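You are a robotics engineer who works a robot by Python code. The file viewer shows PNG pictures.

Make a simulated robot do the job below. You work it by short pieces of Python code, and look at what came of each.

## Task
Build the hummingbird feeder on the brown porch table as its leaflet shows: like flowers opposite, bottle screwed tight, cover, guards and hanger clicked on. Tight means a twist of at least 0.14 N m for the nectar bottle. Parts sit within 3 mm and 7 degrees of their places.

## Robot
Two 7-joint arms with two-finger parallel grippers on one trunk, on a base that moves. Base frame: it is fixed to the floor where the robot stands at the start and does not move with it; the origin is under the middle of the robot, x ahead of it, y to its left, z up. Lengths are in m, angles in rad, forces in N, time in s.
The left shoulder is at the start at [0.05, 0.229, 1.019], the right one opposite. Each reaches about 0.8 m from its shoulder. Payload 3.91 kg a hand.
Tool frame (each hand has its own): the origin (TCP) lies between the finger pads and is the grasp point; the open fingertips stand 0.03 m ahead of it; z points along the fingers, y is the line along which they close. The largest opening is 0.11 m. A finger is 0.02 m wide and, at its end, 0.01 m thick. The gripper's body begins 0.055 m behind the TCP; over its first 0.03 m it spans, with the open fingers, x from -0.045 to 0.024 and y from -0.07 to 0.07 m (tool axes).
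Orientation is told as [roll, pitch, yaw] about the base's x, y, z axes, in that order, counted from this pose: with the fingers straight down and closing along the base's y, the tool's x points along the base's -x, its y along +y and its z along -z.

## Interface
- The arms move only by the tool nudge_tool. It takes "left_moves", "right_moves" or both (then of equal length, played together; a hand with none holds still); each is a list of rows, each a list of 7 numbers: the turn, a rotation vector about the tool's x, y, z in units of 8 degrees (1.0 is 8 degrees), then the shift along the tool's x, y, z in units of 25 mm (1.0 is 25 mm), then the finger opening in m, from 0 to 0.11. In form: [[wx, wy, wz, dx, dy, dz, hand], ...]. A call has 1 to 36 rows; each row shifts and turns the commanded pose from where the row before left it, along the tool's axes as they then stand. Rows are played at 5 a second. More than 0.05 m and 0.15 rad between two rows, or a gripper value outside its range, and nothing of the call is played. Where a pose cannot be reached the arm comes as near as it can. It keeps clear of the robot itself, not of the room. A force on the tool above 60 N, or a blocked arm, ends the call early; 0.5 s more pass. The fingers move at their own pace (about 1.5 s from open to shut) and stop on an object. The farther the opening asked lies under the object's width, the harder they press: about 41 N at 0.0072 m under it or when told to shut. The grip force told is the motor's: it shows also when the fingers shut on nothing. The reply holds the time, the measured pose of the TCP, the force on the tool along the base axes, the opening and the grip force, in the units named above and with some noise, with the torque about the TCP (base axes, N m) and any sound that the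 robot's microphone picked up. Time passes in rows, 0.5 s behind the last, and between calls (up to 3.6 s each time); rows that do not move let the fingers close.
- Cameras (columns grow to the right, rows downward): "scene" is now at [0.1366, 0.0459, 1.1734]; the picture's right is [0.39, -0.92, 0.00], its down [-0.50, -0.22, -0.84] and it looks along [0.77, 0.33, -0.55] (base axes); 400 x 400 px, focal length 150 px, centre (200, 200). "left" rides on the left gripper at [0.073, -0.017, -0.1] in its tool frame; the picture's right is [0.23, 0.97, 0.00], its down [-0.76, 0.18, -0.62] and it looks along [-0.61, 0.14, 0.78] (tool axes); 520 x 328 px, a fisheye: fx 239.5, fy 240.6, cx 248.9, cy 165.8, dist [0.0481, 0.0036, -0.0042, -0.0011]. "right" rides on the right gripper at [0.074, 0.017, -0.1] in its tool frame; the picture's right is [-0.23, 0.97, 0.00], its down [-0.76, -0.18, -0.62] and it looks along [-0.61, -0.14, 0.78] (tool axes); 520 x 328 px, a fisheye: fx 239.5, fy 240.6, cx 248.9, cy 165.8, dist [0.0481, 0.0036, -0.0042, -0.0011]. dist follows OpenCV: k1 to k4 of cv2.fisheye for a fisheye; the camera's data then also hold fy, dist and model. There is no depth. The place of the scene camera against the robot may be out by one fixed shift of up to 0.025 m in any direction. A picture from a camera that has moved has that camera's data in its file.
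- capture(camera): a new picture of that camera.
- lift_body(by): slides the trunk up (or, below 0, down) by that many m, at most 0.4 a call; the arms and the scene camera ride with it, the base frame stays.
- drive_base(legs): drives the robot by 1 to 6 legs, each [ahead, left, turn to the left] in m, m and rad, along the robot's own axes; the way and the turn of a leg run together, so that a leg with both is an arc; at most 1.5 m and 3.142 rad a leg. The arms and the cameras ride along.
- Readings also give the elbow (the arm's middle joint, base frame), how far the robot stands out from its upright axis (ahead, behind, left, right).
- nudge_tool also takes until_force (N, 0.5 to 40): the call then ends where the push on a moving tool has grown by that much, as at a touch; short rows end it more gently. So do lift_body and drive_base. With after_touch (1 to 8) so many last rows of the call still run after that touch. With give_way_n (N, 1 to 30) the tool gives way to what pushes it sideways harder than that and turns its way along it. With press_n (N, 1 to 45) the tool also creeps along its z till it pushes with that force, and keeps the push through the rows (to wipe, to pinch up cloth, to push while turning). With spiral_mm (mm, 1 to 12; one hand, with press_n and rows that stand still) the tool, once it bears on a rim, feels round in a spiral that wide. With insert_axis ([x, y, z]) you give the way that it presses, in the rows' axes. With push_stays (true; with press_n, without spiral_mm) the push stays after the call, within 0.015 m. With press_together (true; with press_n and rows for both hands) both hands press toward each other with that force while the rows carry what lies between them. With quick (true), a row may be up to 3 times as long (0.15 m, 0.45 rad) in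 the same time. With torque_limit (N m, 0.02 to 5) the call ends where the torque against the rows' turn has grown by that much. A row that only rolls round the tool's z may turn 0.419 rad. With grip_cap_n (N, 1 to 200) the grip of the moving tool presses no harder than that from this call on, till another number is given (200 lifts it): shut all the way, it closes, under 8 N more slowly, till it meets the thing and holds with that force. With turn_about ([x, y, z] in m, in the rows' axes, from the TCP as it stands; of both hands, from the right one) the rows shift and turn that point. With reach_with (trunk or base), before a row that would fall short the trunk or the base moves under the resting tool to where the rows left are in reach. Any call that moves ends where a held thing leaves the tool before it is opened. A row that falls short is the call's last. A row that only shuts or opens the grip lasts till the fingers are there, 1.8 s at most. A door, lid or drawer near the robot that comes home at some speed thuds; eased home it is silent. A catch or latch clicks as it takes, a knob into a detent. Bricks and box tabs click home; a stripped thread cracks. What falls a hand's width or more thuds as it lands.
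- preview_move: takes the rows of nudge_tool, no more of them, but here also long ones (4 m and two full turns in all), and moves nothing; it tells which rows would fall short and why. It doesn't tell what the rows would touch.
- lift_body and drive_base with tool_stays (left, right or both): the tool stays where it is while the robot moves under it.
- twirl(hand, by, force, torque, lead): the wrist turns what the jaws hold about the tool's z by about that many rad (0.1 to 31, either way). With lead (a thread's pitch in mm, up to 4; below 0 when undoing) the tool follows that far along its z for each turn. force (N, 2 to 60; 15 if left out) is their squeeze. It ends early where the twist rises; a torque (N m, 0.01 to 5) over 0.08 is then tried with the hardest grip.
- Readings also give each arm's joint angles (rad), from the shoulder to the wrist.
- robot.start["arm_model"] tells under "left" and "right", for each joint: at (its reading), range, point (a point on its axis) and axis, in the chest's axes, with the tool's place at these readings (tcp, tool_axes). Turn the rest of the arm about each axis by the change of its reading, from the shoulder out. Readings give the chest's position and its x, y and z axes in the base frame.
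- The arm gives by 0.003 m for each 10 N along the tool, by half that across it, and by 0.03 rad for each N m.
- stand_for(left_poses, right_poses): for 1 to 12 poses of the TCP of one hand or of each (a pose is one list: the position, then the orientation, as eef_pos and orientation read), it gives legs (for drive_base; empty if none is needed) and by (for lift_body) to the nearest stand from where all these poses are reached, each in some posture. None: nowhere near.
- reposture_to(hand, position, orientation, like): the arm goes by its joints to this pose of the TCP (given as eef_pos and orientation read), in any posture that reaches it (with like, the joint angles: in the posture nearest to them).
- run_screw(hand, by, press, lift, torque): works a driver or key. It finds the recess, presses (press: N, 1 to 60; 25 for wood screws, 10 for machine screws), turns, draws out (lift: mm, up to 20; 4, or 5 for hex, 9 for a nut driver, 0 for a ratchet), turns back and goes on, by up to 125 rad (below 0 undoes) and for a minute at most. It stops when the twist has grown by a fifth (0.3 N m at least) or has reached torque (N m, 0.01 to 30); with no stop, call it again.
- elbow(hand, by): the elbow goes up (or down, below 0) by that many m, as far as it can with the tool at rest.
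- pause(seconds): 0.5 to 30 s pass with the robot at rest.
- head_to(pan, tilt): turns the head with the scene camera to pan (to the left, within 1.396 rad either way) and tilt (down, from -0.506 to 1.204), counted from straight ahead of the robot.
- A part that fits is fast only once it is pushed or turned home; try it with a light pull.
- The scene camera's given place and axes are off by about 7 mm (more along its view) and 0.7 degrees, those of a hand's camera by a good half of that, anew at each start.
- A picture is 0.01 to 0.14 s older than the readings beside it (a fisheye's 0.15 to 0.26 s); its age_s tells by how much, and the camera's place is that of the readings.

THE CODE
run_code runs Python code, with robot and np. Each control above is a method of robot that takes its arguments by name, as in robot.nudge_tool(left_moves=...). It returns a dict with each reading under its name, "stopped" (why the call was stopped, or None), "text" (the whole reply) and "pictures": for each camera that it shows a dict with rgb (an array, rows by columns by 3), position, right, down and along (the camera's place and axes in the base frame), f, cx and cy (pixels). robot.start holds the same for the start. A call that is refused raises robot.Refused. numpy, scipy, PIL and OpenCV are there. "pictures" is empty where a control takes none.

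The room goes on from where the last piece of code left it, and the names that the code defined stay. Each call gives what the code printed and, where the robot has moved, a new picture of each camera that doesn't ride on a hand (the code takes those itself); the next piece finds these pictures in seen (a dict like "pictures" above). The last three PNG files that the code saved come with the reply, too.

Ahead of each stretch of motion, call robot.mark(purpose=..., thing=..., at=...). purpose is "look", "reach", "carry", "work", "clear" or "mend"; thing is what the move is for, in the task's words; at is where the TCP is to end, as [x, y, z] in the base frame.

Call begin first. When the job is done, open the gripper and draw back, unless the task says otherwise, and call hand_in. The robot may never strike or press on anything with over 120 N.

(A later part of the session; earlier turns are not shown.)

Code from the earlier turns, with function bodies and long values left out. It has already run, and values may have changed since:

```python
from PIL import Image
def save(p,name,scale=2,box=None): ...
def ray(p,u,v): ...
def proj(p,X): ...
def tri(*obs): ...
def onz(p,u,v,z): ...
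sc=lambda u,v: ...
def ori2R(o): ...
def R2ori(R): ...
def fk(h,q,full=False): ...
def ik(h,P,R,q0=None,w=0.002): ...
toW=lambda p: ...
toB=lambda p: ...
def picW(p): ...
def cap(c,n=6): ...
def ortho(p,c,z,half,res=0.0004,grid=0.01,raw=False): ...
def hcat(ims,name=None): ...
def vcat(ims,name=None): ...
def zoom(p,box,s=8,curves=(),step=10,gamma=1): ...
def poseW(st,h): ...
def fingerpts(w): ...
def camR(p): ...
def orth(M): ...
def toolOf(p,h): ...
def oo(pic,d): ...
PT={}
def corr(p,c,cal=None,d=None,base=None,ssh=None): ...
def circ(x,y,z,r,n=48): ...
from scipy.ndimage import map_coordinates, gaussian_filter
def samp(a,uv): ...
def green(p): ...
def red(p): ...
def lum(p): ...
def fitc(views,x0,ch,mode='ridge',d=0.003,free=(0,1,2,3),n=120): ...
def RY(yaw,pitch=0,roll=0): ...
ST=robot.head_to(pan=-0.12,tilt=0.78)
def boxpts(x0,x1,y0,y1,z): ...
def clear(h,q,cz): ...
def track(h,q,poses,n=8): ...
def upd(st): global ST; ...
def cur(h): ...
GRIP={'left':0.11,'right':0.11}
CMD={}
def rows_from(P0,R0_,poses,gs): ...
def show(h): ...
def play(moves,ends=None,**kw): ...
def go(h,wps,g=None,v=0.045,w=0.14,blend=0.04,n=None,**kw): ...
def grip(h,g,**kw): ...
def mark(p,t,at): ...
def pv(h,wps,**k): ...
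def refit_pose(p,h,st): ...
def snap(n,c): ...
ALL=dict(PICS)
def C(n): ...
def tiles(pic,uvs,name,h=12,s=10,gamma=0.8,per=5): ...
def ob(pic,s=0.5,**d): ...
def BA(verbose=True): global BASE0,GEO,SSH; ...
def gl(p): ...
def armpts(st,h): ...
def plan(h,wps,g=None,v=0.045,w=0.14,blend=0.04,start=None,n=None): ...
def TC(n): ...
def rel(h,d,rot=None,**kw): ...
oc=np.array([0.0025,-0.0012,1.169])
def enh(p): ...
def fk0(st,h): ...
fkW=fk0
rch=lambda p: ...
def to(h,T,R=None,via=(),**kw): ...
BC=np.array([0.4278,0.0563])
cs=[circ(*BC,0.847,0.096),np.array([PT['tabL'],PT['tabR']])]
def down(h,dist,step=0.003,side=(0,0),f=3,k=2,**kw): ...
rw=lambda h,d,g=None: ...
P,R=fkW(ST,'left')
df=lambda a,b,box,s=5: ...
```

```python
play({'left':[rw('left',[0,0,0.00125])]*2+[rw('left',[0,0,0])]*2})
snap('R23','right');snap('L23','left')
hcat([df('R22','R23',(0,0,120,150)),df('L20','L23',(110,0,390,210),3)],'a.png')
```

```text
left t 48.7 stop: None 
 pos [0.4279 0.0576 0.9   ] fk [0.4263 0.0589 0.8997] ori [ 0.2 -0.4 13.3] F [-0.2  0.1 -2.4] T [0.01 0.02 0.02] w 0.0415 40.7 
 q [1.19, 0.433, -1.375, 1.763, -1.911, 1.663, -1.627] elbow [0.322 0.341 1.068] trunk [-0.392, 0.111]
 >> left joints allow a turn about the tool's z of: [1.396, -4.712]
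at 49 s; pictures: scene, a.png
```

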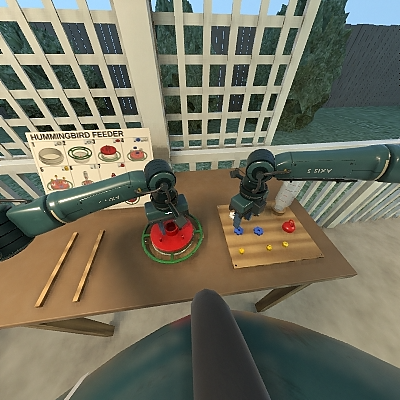

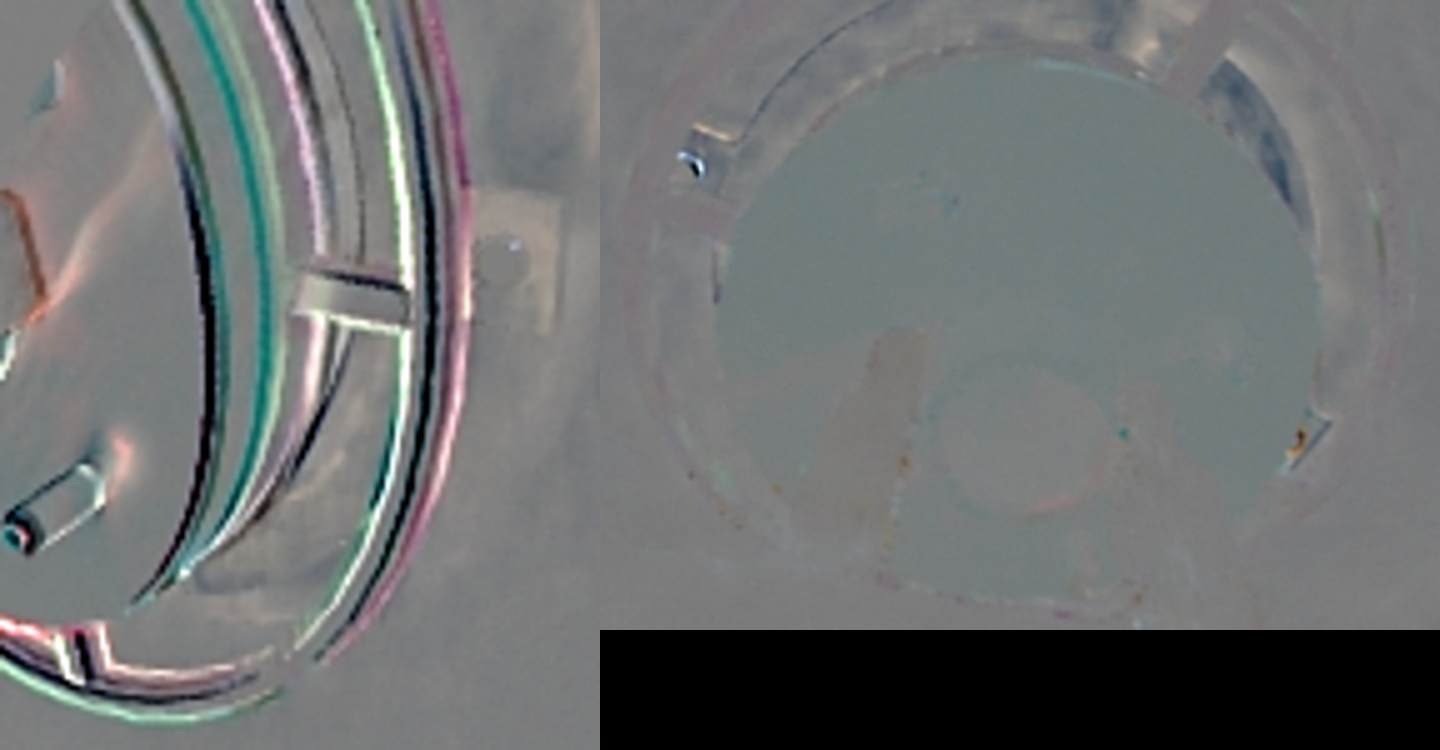

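```python
P=fkW(ST,'left')[0]
print(track('left',np.array(ST['left_joint angles']),[(np.array([0.425,0.24,0.95])-oc,RY(0,0,-45)),(np.array([0.428,0.135,0.89])-oc,RY(0,0,-45))],20))
mark('clear','cover',[0.425,0.24,0.95])
play({'left':[rw('left',[0,0,-0.0016])]*2+[rw('left',[0,0,0],0.056)]})
P,R=fkW(ST,'left')
r,e=plan('left',[(P+[0,0,0.055],None),([0.425,0.24,0.95],RY(0,0,-45))],g=0.056,blend=0.025,start=(P,R))
for x in r[5:]:x[6]=0.0
print(len(r));play({'left':r})
snap('R24','right');snap('L24','left');snap('S24','scene')
PORT={a:np.array([0.4277+0.0475*np.cos(np.radians(a+0.5)),0.0567+0.0475*np.sin(np.radians(a+0.5)),0.883]) for a in(45,135,225,315)}
zoom(C('L24'),(0,0,520,328),2,[np.array(list(PORT.values()))],step=50).save('a.png')
ortho(C('R24'),PT['b1'],0.8358,0.03,0.0001,0.01).save('b.png')
print(fkW(ST,'right')[0])
```

```text
(array([ 0.82247694,  0.94158096, -1.07692249,  1.82644706, -1.37990514,
        1.02261641, -2.54838165]), np.float64(7.513064482457787e-07))
left t 49.6 stop: None 
 pos [0.427  0.0573 0.8982] fk [0.4258 0.0579 0.8986] ori [ 0.1 -0.2 13.3] F [ 0.4 -0.8 -0.4] T [-0.02 -0.    0.  ] w 0.0563 0.2 
 q [1.189, 0.429, -1.377, 1.758, -1.909, 1.663, -1.627] elbow [0.324 0.337 1.069] trunk [-0.392, 0.111]
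 >> left joints allow a turn about the tool's z of: [1.396, -4.712]
11
left t 52.2 stop: None 
 pos [0.4268 0.2393 0.948 ] fk [0.4253 0.2398 0.9482] ori [-45.   -0.1   0.3] F [-0.5  0.1  0.3] T [-0.04  0.01  0.02] w 0.0 32.2 
 q [0.805, 1.18, -0.913, 1.799, -1.136, 1.199, -2.751] elbow [0.158 0.509 1.089] trunk [-0.392, 0.111]
 >> left joints allow a turn about the tool's z of: [0.175, -5.934]
[ 0.42068643 -0.175328    0.91253003]
at 52 s; pictures: scene, a.png, b.png
```

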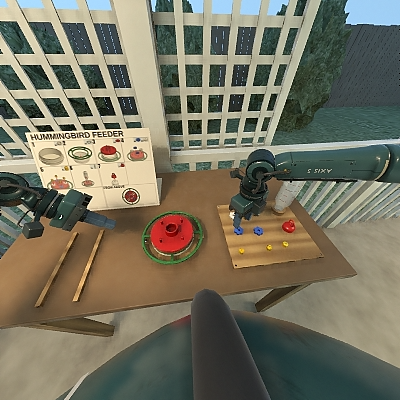

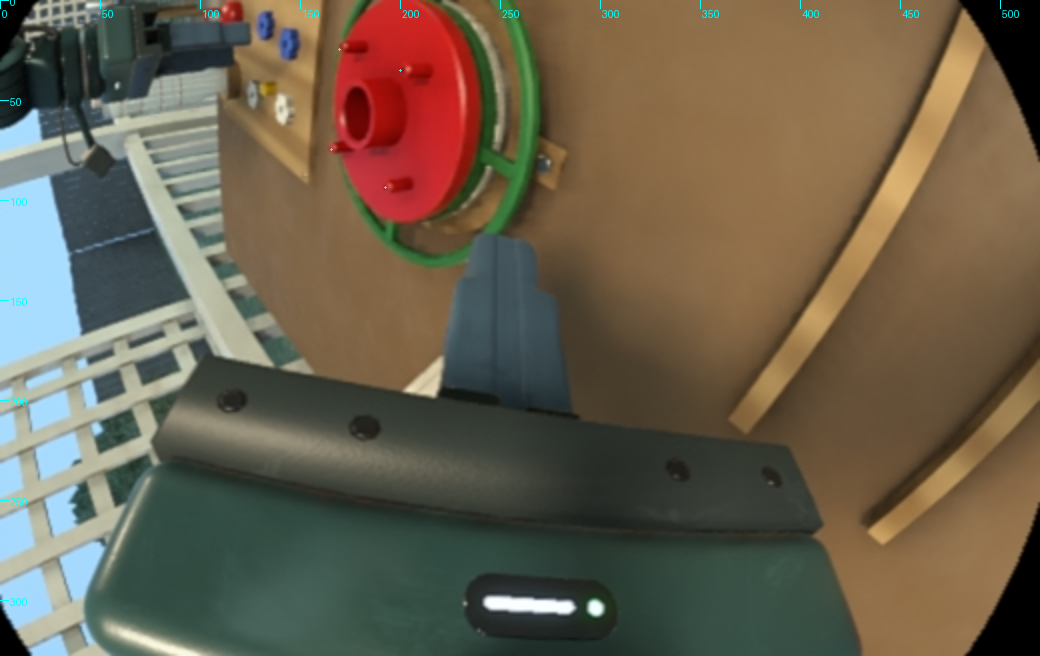

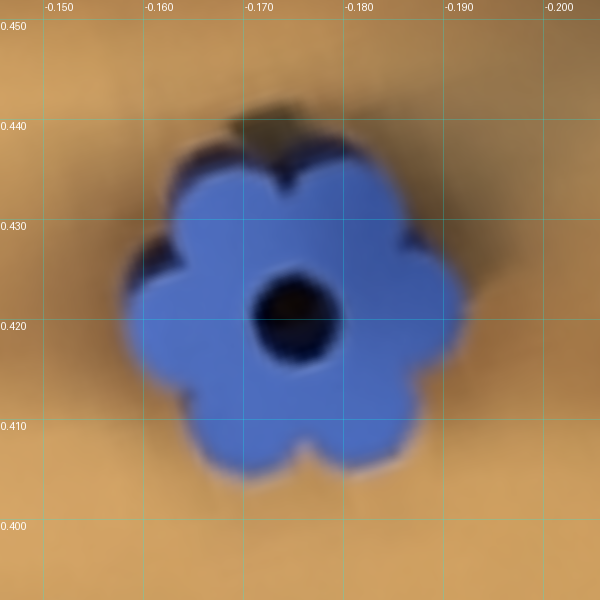

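```python
CMD['right']=None
mark('reach','blue flower',[0.4205,-0.1753,0.8592])
to('right',[0.4205,-0.1753,0.8592],RY(-149.5),g=0.042,v=0.02)
snap('R25','right')
im=ortho(TC('R25'),(0,0),fkW(ST,'right')[0][2]-0.8358,0.035,0.0001,0.01)
hcat([im,zoom(C('R25'),(180,60,340,200),5)],'a.png')
```

```text
right t 53.7 stop: None 
 pos [ 0.4225 -0.1768  0.858 ] fk [ 0.4209 -0.1764  0.8585] ori [  -0.2    0.  -149.4] F [-0.2  0.3 -0.5] T [-0.02 -0.01  0.  ] w 0.0423 0.1 
 q [1.464, 0.756, -1.843, 1.868, -1.749, 1.265, 0.613] elbow [ 0.29  -0.428  1.145] trunk [-0.392, 0.111]
 >> right joints allow a turn about the tool's z of: [2.443, -3.665]
at 54 s; pictures: scene, a.png
```

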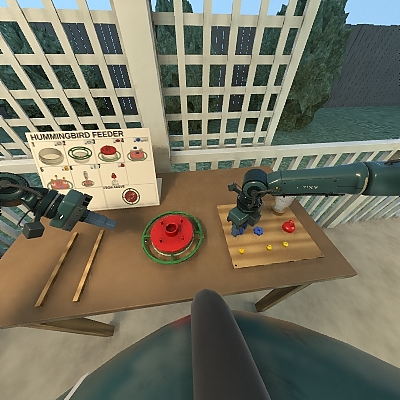

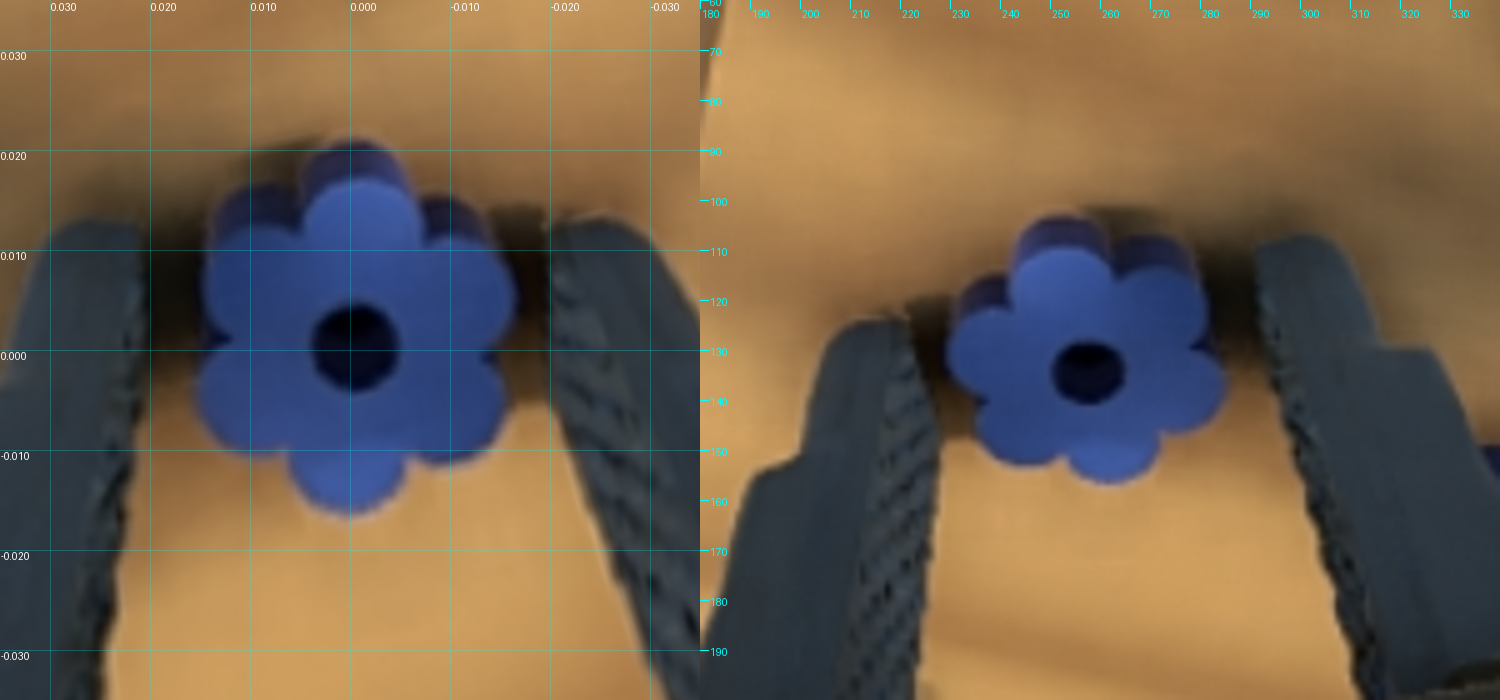

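```python
play({'right':[[0,0,0,0,0,0,0.0]]})
assert 0.026<ST['right_gripper_width']<0.034
P=fkW(ST,'right')[0];T=np.r_[PORT[225][:2],0.923]
mark('carry','blue flower',T)
to('right',T,RY(-149.5),via=[P+[0,0,0.07],T+[0,0,0.018]],blend=0.05)
snap('R26','right');snap('L26','left')
PP=lambda:np.array(list(PORT.values()))
zoom(C('R26'),(100,0,400,200),4,[PP()],step=10).save('a.png')
zoom(C('L26'),(110,0,290,140),6,[PP()],step=10).save('b.png')
hcat([ortho(enh(C('R26')),(0.42,0.05),0.883,0.065,0.00015,0.01),ortho(TC('R26'),(0,0),0.0227,0.025,0.0001,0.01)],'c.png')
```

```text
right t 54.5 stop: None 
 pos [ 0.4229 -0.1751  0.8581] fk [ 0.4213 -0.1752  0.8587] ori [  -0.2    0.  -149.3] F [ 0.1 -0.5 -1.1] T [-0.01 -0.01  0.02] w 0.0321 41.5 
 q [1.463, 0.754, -1.841, 1.868, -1.751, 1.265, 0.614] elbow [ 0.29  -0.43   1.143] trunk [-0.392, 0.111]
 >> right joints allow a turn about the tool's z of: [2.443, -3.665]
right t 56.6 stop: None 
 pos [0.3929 0.0248 0.9235] fk [0.3944 0.0237 0.9245] ori [   0.2   -0.2 -149.8] F [ 0.2  0.  -0.2] T [-0.   -0.01 -0.04] w 0.0321 41.2 
 q [1.545, 0.19, -1.728, 1.707, -1.618, 1.419, 0.995] elbow [ 0.361 -0.269  1.164] trunk [-0.392, 0.111]
 >> right joints allow a turn about the tool's z of: [1.92, -3.84]
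at 57 s; pictures: scene, a.png, b.png, c.png
```

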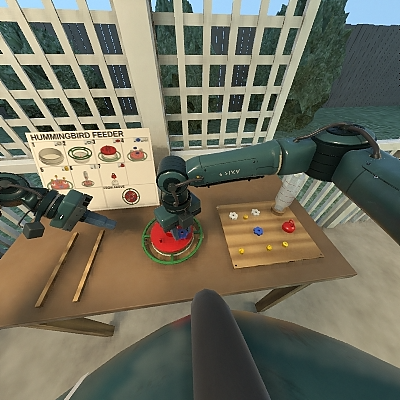

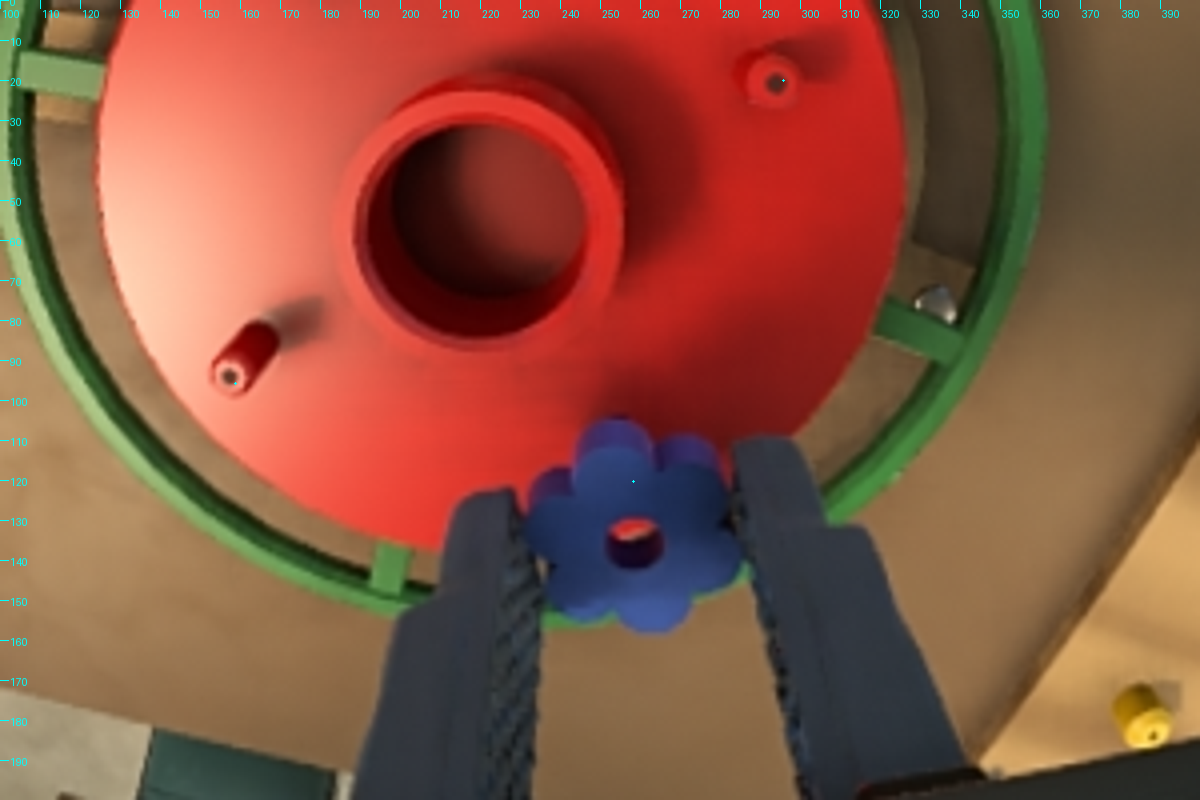

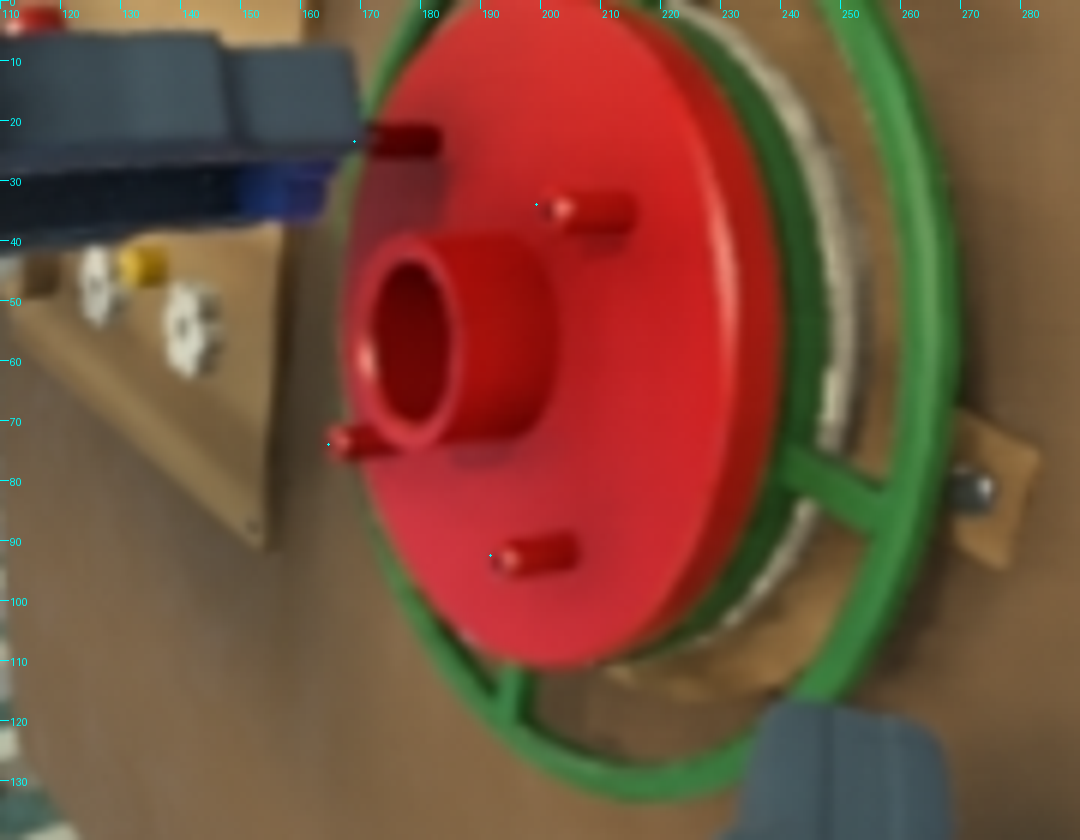

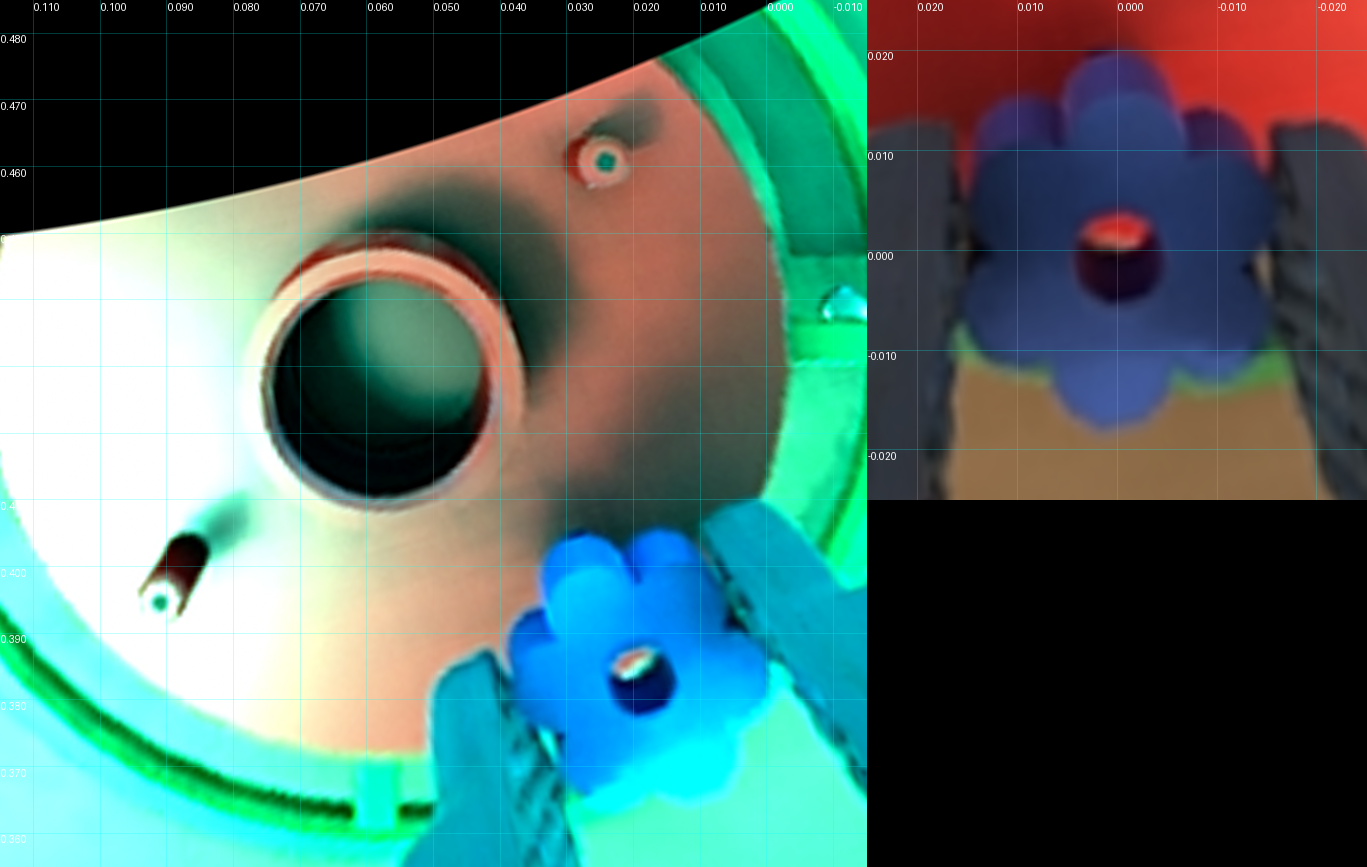

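```python
print(tri((C('R26'),157.4,94.0),(C('L26'),201.2,34.8)),tri((C('R26'),293.9,20.7),(C('L26'),165.5,73.8)))
def ports_from(pic,obs,z):
    A=[];b=[]
    for a,(u,v) in obs.items():
        X=onz(C(pic),u,v,z);c,s=np.cos(np.radians(a)),np.sin(np.radians(a));A+=[[1,0,c,-s],[0,1,s,c]];b+=list(X[:2])
    x=np.linalg.lstsq(np.array(A),np.array(b),rcond=None)[0]
    print('z',z,'centre',x[:2].round(4),'r',round(np.hypot(x[2],x[3]),4),'yaw',round(np.degrees(np.arctan2(x[3],x[2])),1))
    return {a:np.array([x[0]+x[2]*np.cos(np.radians(a))-x[3]*np.sin(np.radians(a)),x[1]+x[2]*np.sin(np.radians(a))+x[3]*np.cos(np.radians(a)),z]) for a in(45,135,225,315)}
for z in(0.883,0.880,0.8815):pp=ports_from('R26',{135:(157.4,94.0),315:(293.9,20.7)},z);print(pp[225])
P,R=fkW(ST,'right');H=P+R@[-0.0008,-0.0002,0.031];d=(pp[225]-H)[:2];print(H,d)
mark('carry','blue flower',[*pp[225][:2],0.896])
down('right',0.036,step=0.003,side=d,f=3)
snap('R27','right');snap('L27','left')
zoom(C('R27'),(100,0,400,200),4,step=10).save('a.png')
zoom(C('L27'),(110,0,290,140),6,step=10).save('b.png')
```

```text
(array([0.3942, 0.0915, 0.8817]), [0.0, 0.0]) (array([0.4609, 0.0242, 0.8822]), [0.0001, 0.0001])
z 0.883 centre [0.4278 0.0577] r 0.047 yaw -0.3
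[0.39443377 0.02471191 0.883     ]
z 0.88 centre [0.4271 0.0578] r 0.048 yaw -0.3
[0.39296858 0.02412374 0.88      ]
z 0.8815 centre [0.4275 0.0578] r 0.0475 yaw -0.3
[0.39370117 0.02441782 0.8815    ]
[0.39362766 0.02327271 0.89346391] [7.35131918e-05 1.14511121e-03]
right t 58.0 stop: stopped in row 5 (right hand): the force on the tool changed by as much as was asked; the commanded pose now lies on the row's line, as far along as the tool got 
 pos [0.395  0.0246 0.9116] fk [0.395  0.0237 0.9131] ori [   0.2   -0.2 -149.8] F [ 0.4 -0.4  0.7] T [0.01 0.03 0.01] w 0.0321 40.2 
 q [1.525, 0.187, -1.742, 1.696, -1.637, 1.403, 0.991] elbow [ 0.359 -0.269  1.153] trunk [-0.393, 0.11]
 >> right joints allow a turn about the tool's z of: [1.92, -3.84]
 >> stopped in row 5 (right hand): the force on the tool changed by as much as was asked; the commanded pose now lies on the row's line, as far along as the tool got
at 58 s; pictures: scene, a.png, b.png
```

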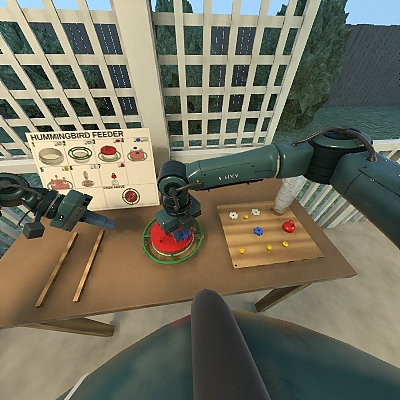

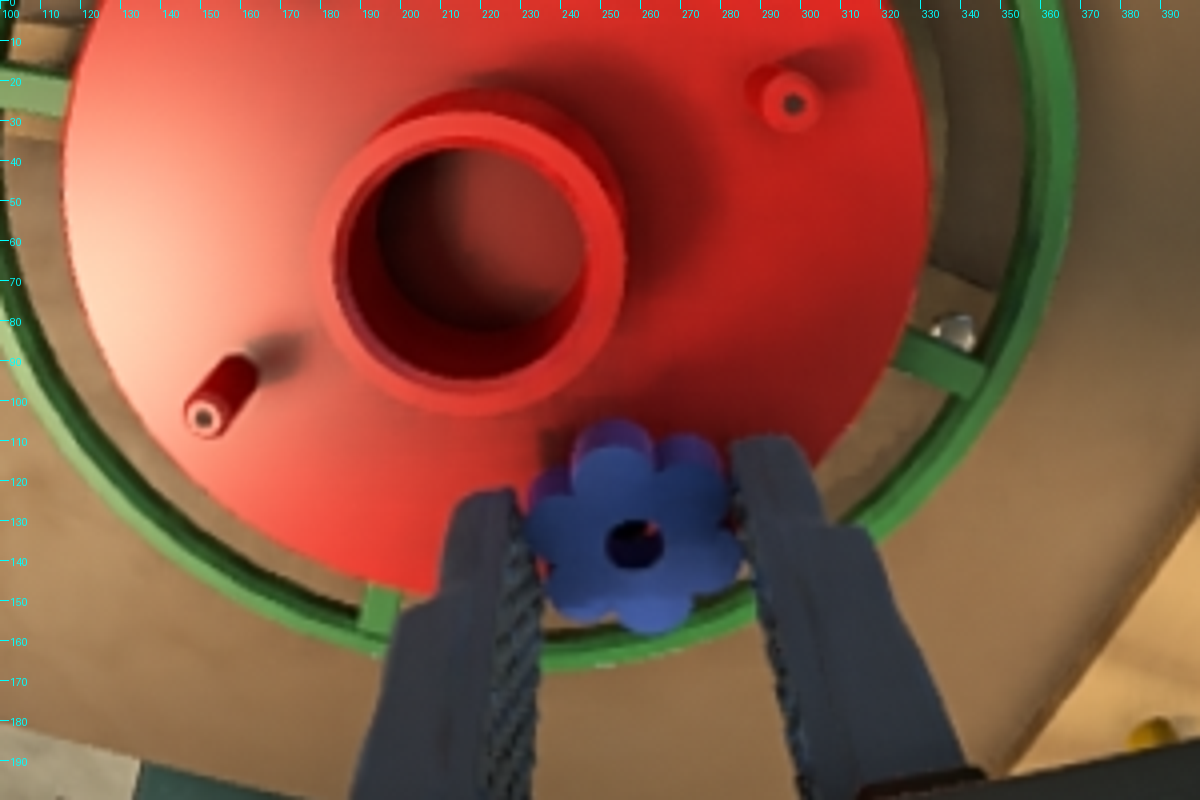

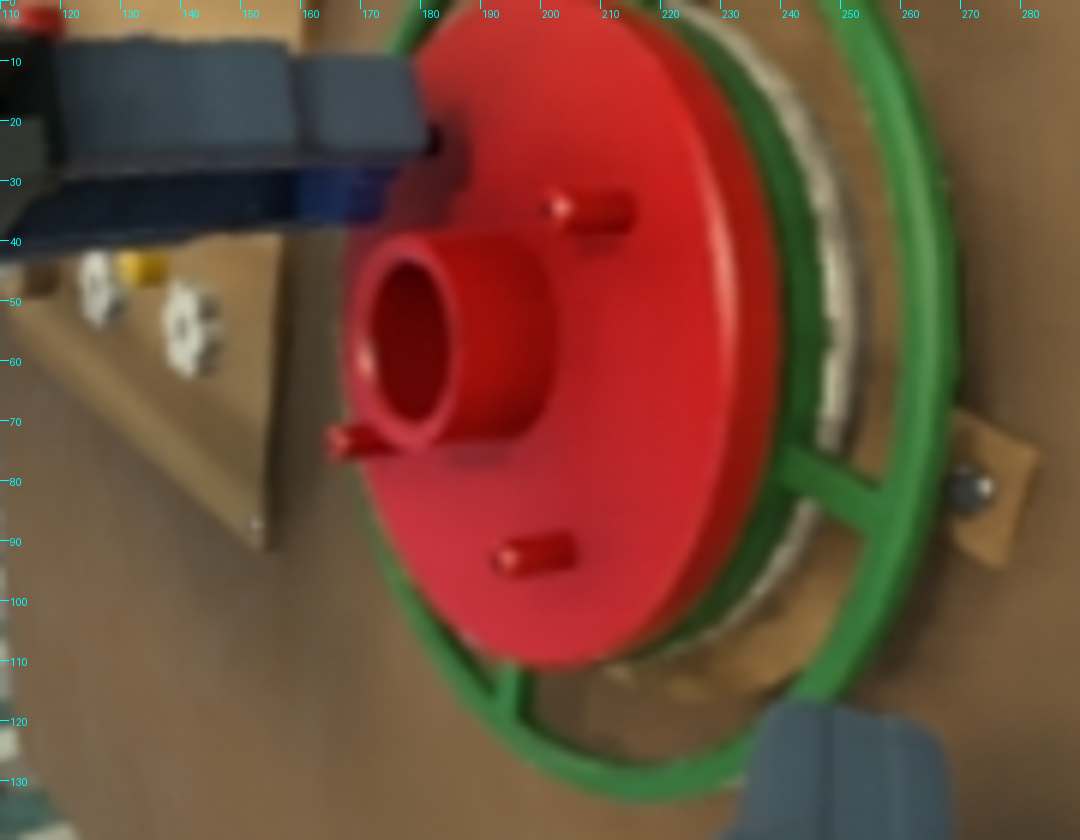

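```python
for z in(0.882,0.8805):
    pp=ports_from('R27',{135:(151,104.3),315:(298.5,26)},z)
    P,R=fkW(ST,'right');H=P+R@[-0.0008,-0.0002,0.031];print(pp[225],H,(pp[225]-H)*1000,R.T@(pp[225]-H)*1000)
zoom(C('R27'),(235,110,280,155),20,[circ(*pp[225],0.004,24),circ(*H,0.0045,12)],step=5,gamma=0.5).save('a.png')
```

```text
z 0.882 centre [0.4262 0.0574] r 0.048 yaw -0.5
[0.39196443 0.02376062 0.882     ] [0.39416104 0.02328011 0.88212321] [-2.19661182  0.48050691 -0.12320953] [-1.65771372 -1.51904805  0.12509673]
z 0.8805 centre [0.4258 0.0574] r 0.0485 yaw -0.5
[0.3911372  0.02343351 0.8805    ] [0.39416104 0.02328011 0.88212321] [-3.02383889  0.15340211 -1.62320953] [-2.53136512 -1.65626718  1.62816238]
at 58 s; pictures: a.png
```

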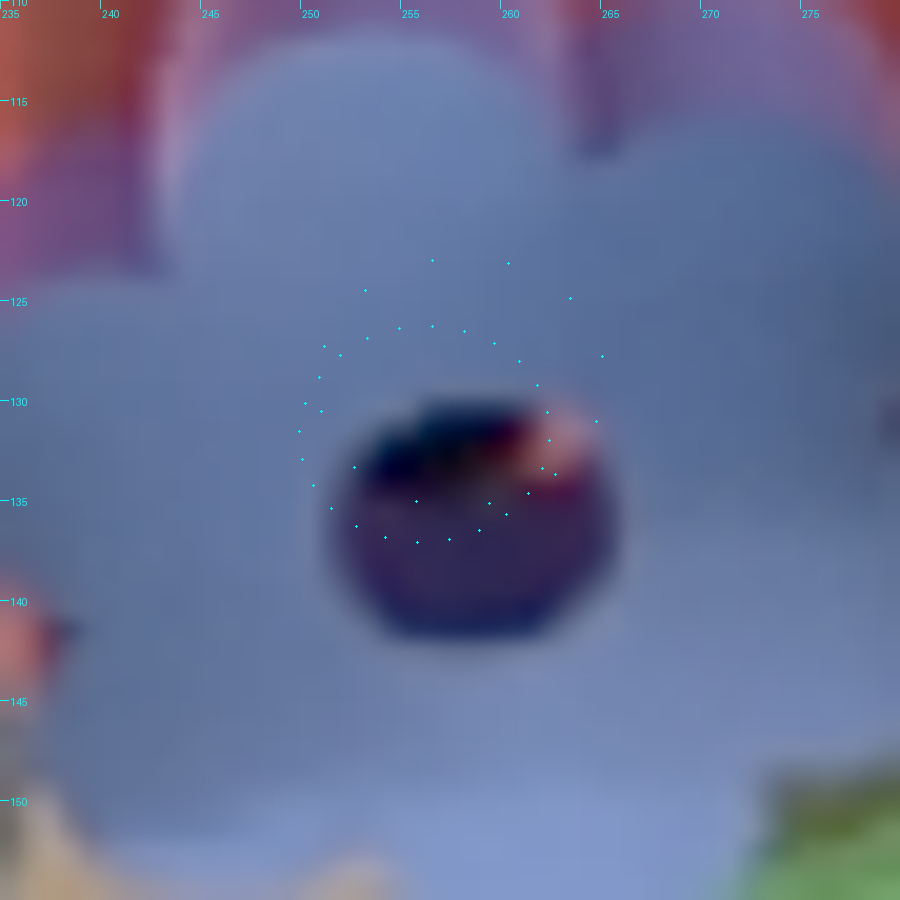

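```python
play({'right':[rw('right',[-0.0021,0.0005,0.0002]),rw('right',[0,0,0])]+[rw('right',[0,0,-0.003])]*8},until_force=4)
snap('R28','right');snap('L28','left')
zoom(C('R28'),(100,0,400,200),4,step=10).save('a.png')
zoom(C('L28'),(110,0,290,140),6,step=10).save('b.png')
```

```text
right t 60.5 stop: stopped in row 10 (right hand): the force on the tool changed by as much as was asked; the commanded pose now lies on the row's line, as far along as the tool got 
 pos [0.3927 0.0246 0.897 ] fk [0.393  0.0238 0.8969] ori [   0.2   -0.2 -149.8] F [0.4 0.3 1.2] T [ 0.01 -0.05 -0.04] w 0.0321 40.6 
 q [1.497, 0.182, -1.763, 1.689, -1.667, 1.381, 0.995] elbow [ 0.358 -0.269  1.146] trunk [-0.393, 0.11]
 >> right joints allow a turn about the tool's z of: [2.269, -4.014]
 >> stopped in row 10 (right hand): the force on the tool changed by as much as was asked; the commanded pose now lies on the row's line, as far along as the tool got
at 60 s; pictures: scene, a.png, b.png
```

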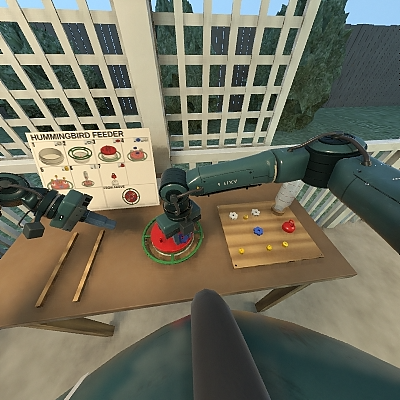

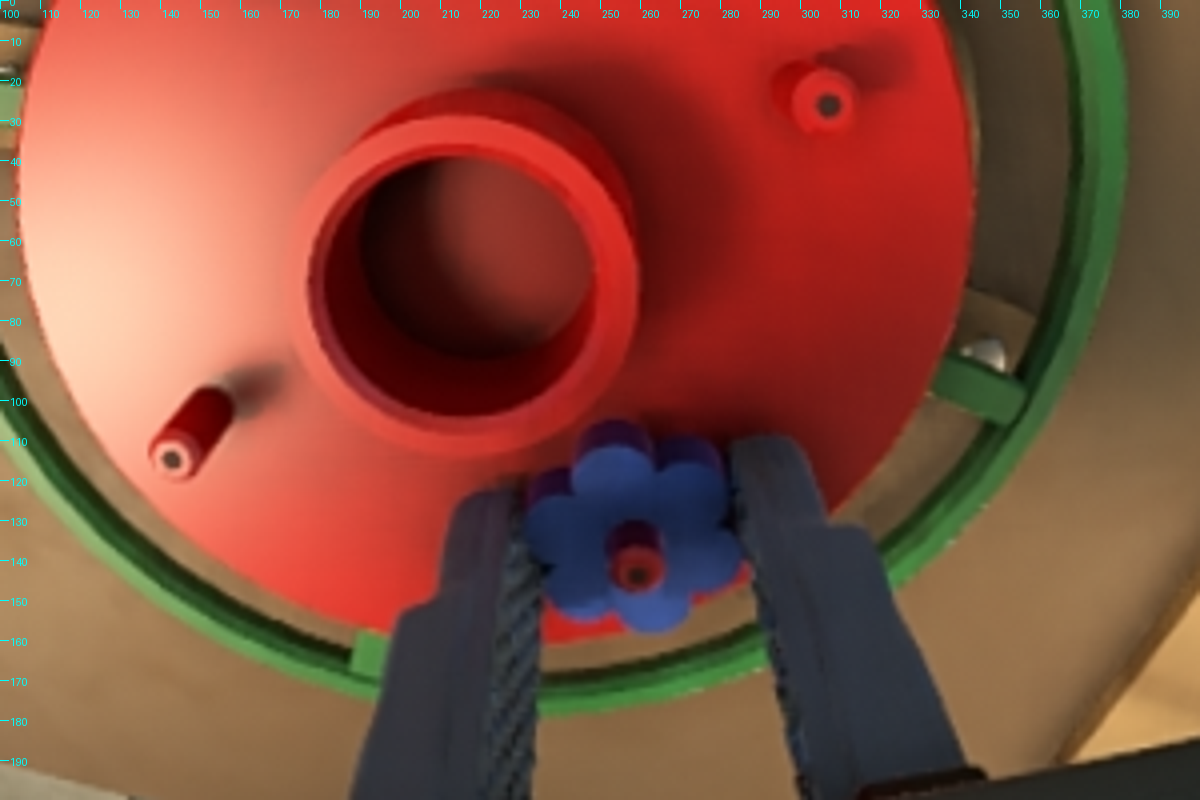

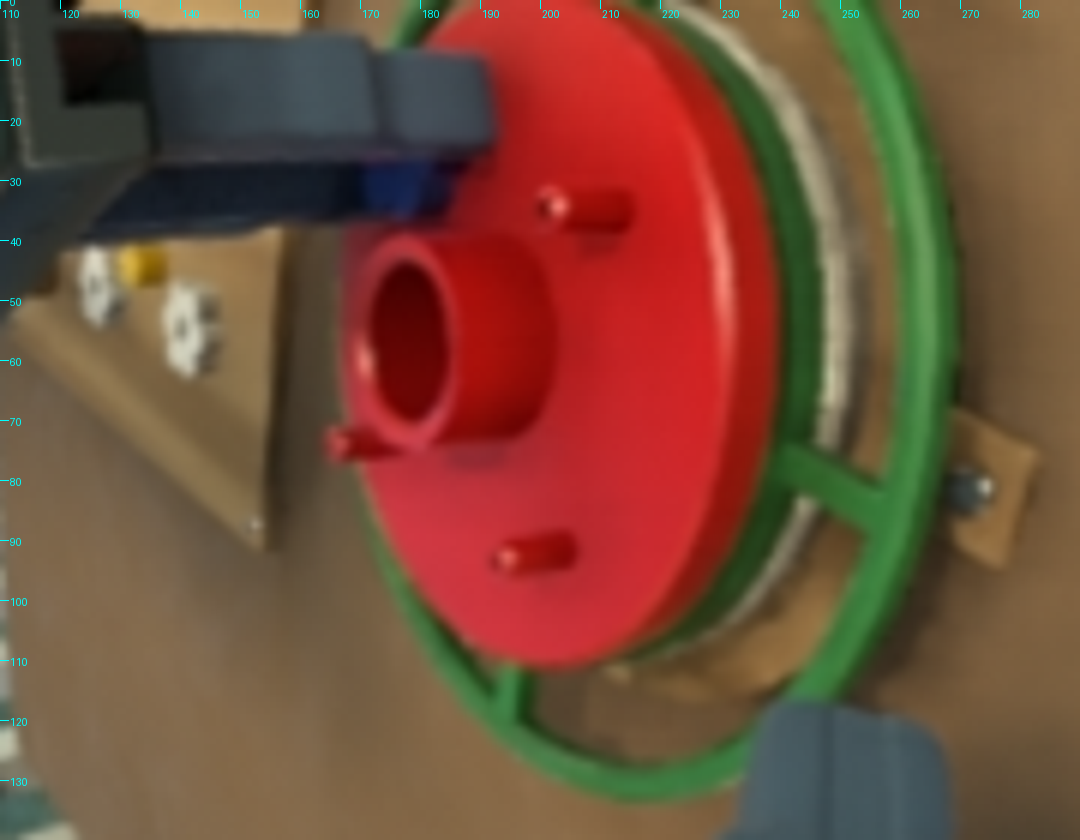

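```python
def to(h,T,R=None,via=(),pre=None,tail=2,g=None,gdelay=0,**kw):
    P,R0_=fkW(ST,h);R=R0_ if R is None else R
    pk={k:kw.pop(k) for k in('v','w','blend','n') if k in kw}
    pts=[np.array(x,float) for x in(*via,T)];Rs=[R]*len(pts)
    if len(via)>=1:Rs[0]=R0_
    r,e=plan(h,list(zip(pts,Rs)),start=(P,R0_),g=g,**pk)
    for x in r[:gdelay]:x[6]=pre if pre is not None else GRIP[h]
    r=([[0,0,0,0,0,0,pre]] if pre is not None else [])+r+[[0,0,0,0,0,0,r[-1][6]]]*tail
    play({h:r},**kw)
def darkspot(pic,X,rad=0.007,tool=False,ch=lum):
    p=TC(pic) if tool else C(pic);X=np.array(X,float);q=dict(p);q['rgb']=ch(p)
    im,xs,ys=ortho(q,X,X[2],0.016,0.0002,raw=True)
    k=rad/0.0002;s=gaussian_filter(im,k*0.55)-gaussian_filter(im,k*1.1)
    m=np.hypot(*np.meshgrid(xs-X[0],ys-X[1],indexing='ij'))<0.006
    i,j=np.unravel_index(np.argmin(np.where(m,s,9)),s.shape);return np.array([xs[i],ys[j],X[2]])
pp=ports_from('R28',{135:(143,114.7),315:(307.2,26.2),225:(259.4,143.6)},0.8825);PORT.update(pp);print(PORT)
P=fkW(ST,'right')[0];T=np.r_[PT['b2'][:2],0.885]
mark('reach','blue flower',[*T[:2],0.859])
to('right',T,RY(-150),via=[P+[0,0,0.04],T+[0,0,0.04]],pre=0.041,g=0.042,blend=0.04)
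snap('R29','right')
F=darkspot('R29',PT['b2'],0.0045);print(F)
hcat([ortho(C('R29'),F,0.836,0.03,0.0001,0.01),zoom(C('R29'),(0,0,520,328),2,[F],step=50)],'a.png')
```

```text
z 0.8825 centre [0.426  0.0571] r 0.0477 yaw -0.0
{45: array([0.45977025, 0.09083984, 0.8825    ]), 135: array([0.39229181, 0.09084783, 0.8825    ]), 225: array([0.39228382, 0.02336939, 0.8825    ]), 315: array([0.45976226, 0.0233614 , 0.8825    ])}
right t 63.6 stop: None 
 pos [ 0.4125 -0.2448  0.8831] fk [ 0.4119 -0.245   0.8846] ori [ 1.000e-01  0.000e+00 -1.498e+02] F [-0.6 -0.   0. ] T [0. 0. 0.] w 0.0408 0.1 
 q [1.504, 0.979, -1.817, 1.958, -1.724, 1.309, 0.476] elbow [ 0.239 -0.479  1.157] trunk [-0.393, 0.11]
 >> right joints allow a turn about the tool's z of: [2.443, -3.491]
[ 0.41093866 -0.24600642  0.83614447]
at 64 s; pictures: scene, a.png
```

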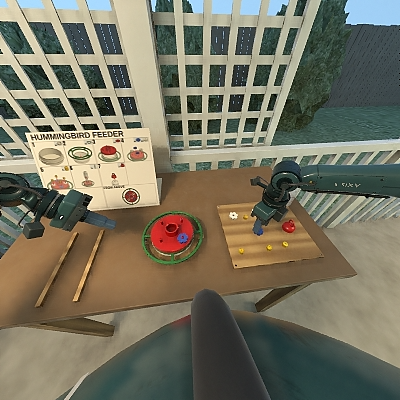

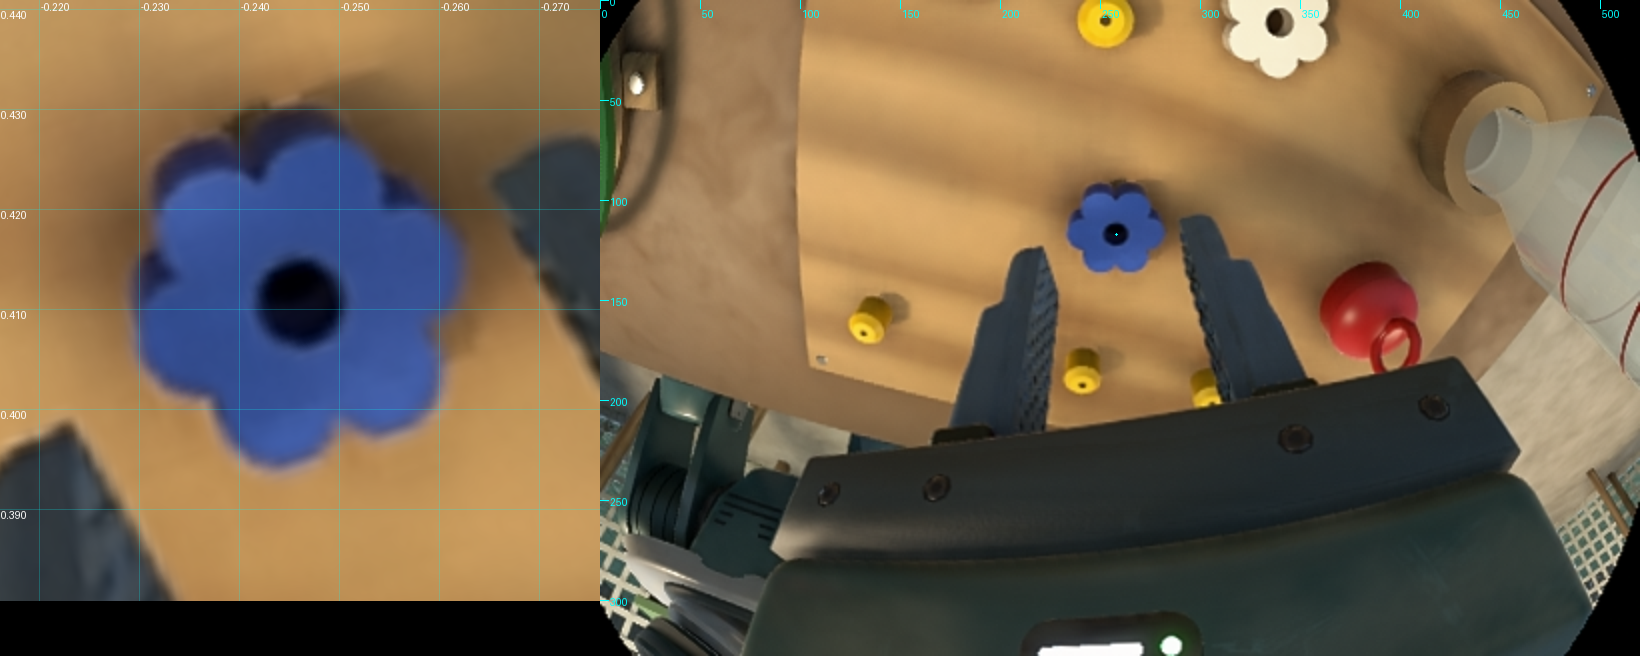

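```python
to('right',[F[0],F[1],0.859],RY(-128),v=0.02,tail=0)
play({'right':[[0,0,0,0,0,0,0.0]]})
assert 0.028<ST['right_gripper_width']<0.034
P=fkW(ST,'right')[0];ZG=P[2];T=np.r_[PORT[45][:2]+[0.0007,0.0004],0.921]
mark('carry','blue flower',[*T[:2],0.897])
to('right',T,RY(-150),via=[P+[0,0,0.07],T+[0,0,0.02]],blend=0.05)
snap('R30','right');snap('L30','left')
zoom(C('R30'),(100,30,400,230),4,[PP(),circ(0.426,0.0571,0.8645,0.0685)],step=10).save('a.png')
zoom(C('L30'),(110,0,290,140),6,[PP()],step=10).save('b.png')
hcat([ortho(C('R30'),(0.43,0.06),0.8825,0.065,0.00015,0.01),ortho(TC('R30'),(0,0),0.0227,0.025,0.0001,0.01)],'c.png')
```

```text
right t 65.0 stop: None 
 pos [ 0.4121 -0.2439  0.859 ] fk [ 0.4124 -0.2455  0.8608] ori [ 1.000e-01  5.000e-01 -1.279e+02] F [ 0.2 -0.5 -0.2] T [-0.01  0.02 -0.01] w 0.0408 0.1 
 q [1.482, 0.965, -1.868, 1.932, -1.759, 1.237, 0.098] elbow [ 0.242 -0.473  1.149] trunk [-0.393, 0.11]
 >> right joints allow a turn about the tool's z of: [2.967, -3.142]
right t 65.6 stop: None 
 pos [ 0.4119 -0.244   0.8591] fk [ 0.4115 -0.2453  0.8601] ori [ 1.000e-01  5.000e-01 -1.279e+02] F [ 0.2 -0.1  0.4] T [-0.02  0.01 -0.01] w 0.0318 40.8 
 q [1.48, 0.965, -1.868, 1.934, -1.761, 1.237, 0.099] elbow [ 0.242 -0.473  1.149] trunk [-0.393, 0.11]
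 >> right joints allow a turn about the tool's z of: [2.967, -3.142]
right t 68.7 stop: None 
 pos [0.4589 0.0924 0.9207] fk [0.4605 0.0912 0.9207] ori [-1.000e-01 -1.000e-01 -1.501e+02] F [-0.1 -0.2  0.3] T [0.   0.01 0.01] w 0.0318 40.9 
 q [1.513, -0.073, -1.703, 1.213, -1.578, 1.431, 0.768] elbow [ 0.358 -0.189  1.148] trunk [-0.393, 0.11]
 >> right joints allow a turn about the tool's z of: [2.094, -3.665]
at 69 s; pictures: scene, a.png, b.png, c.png
```

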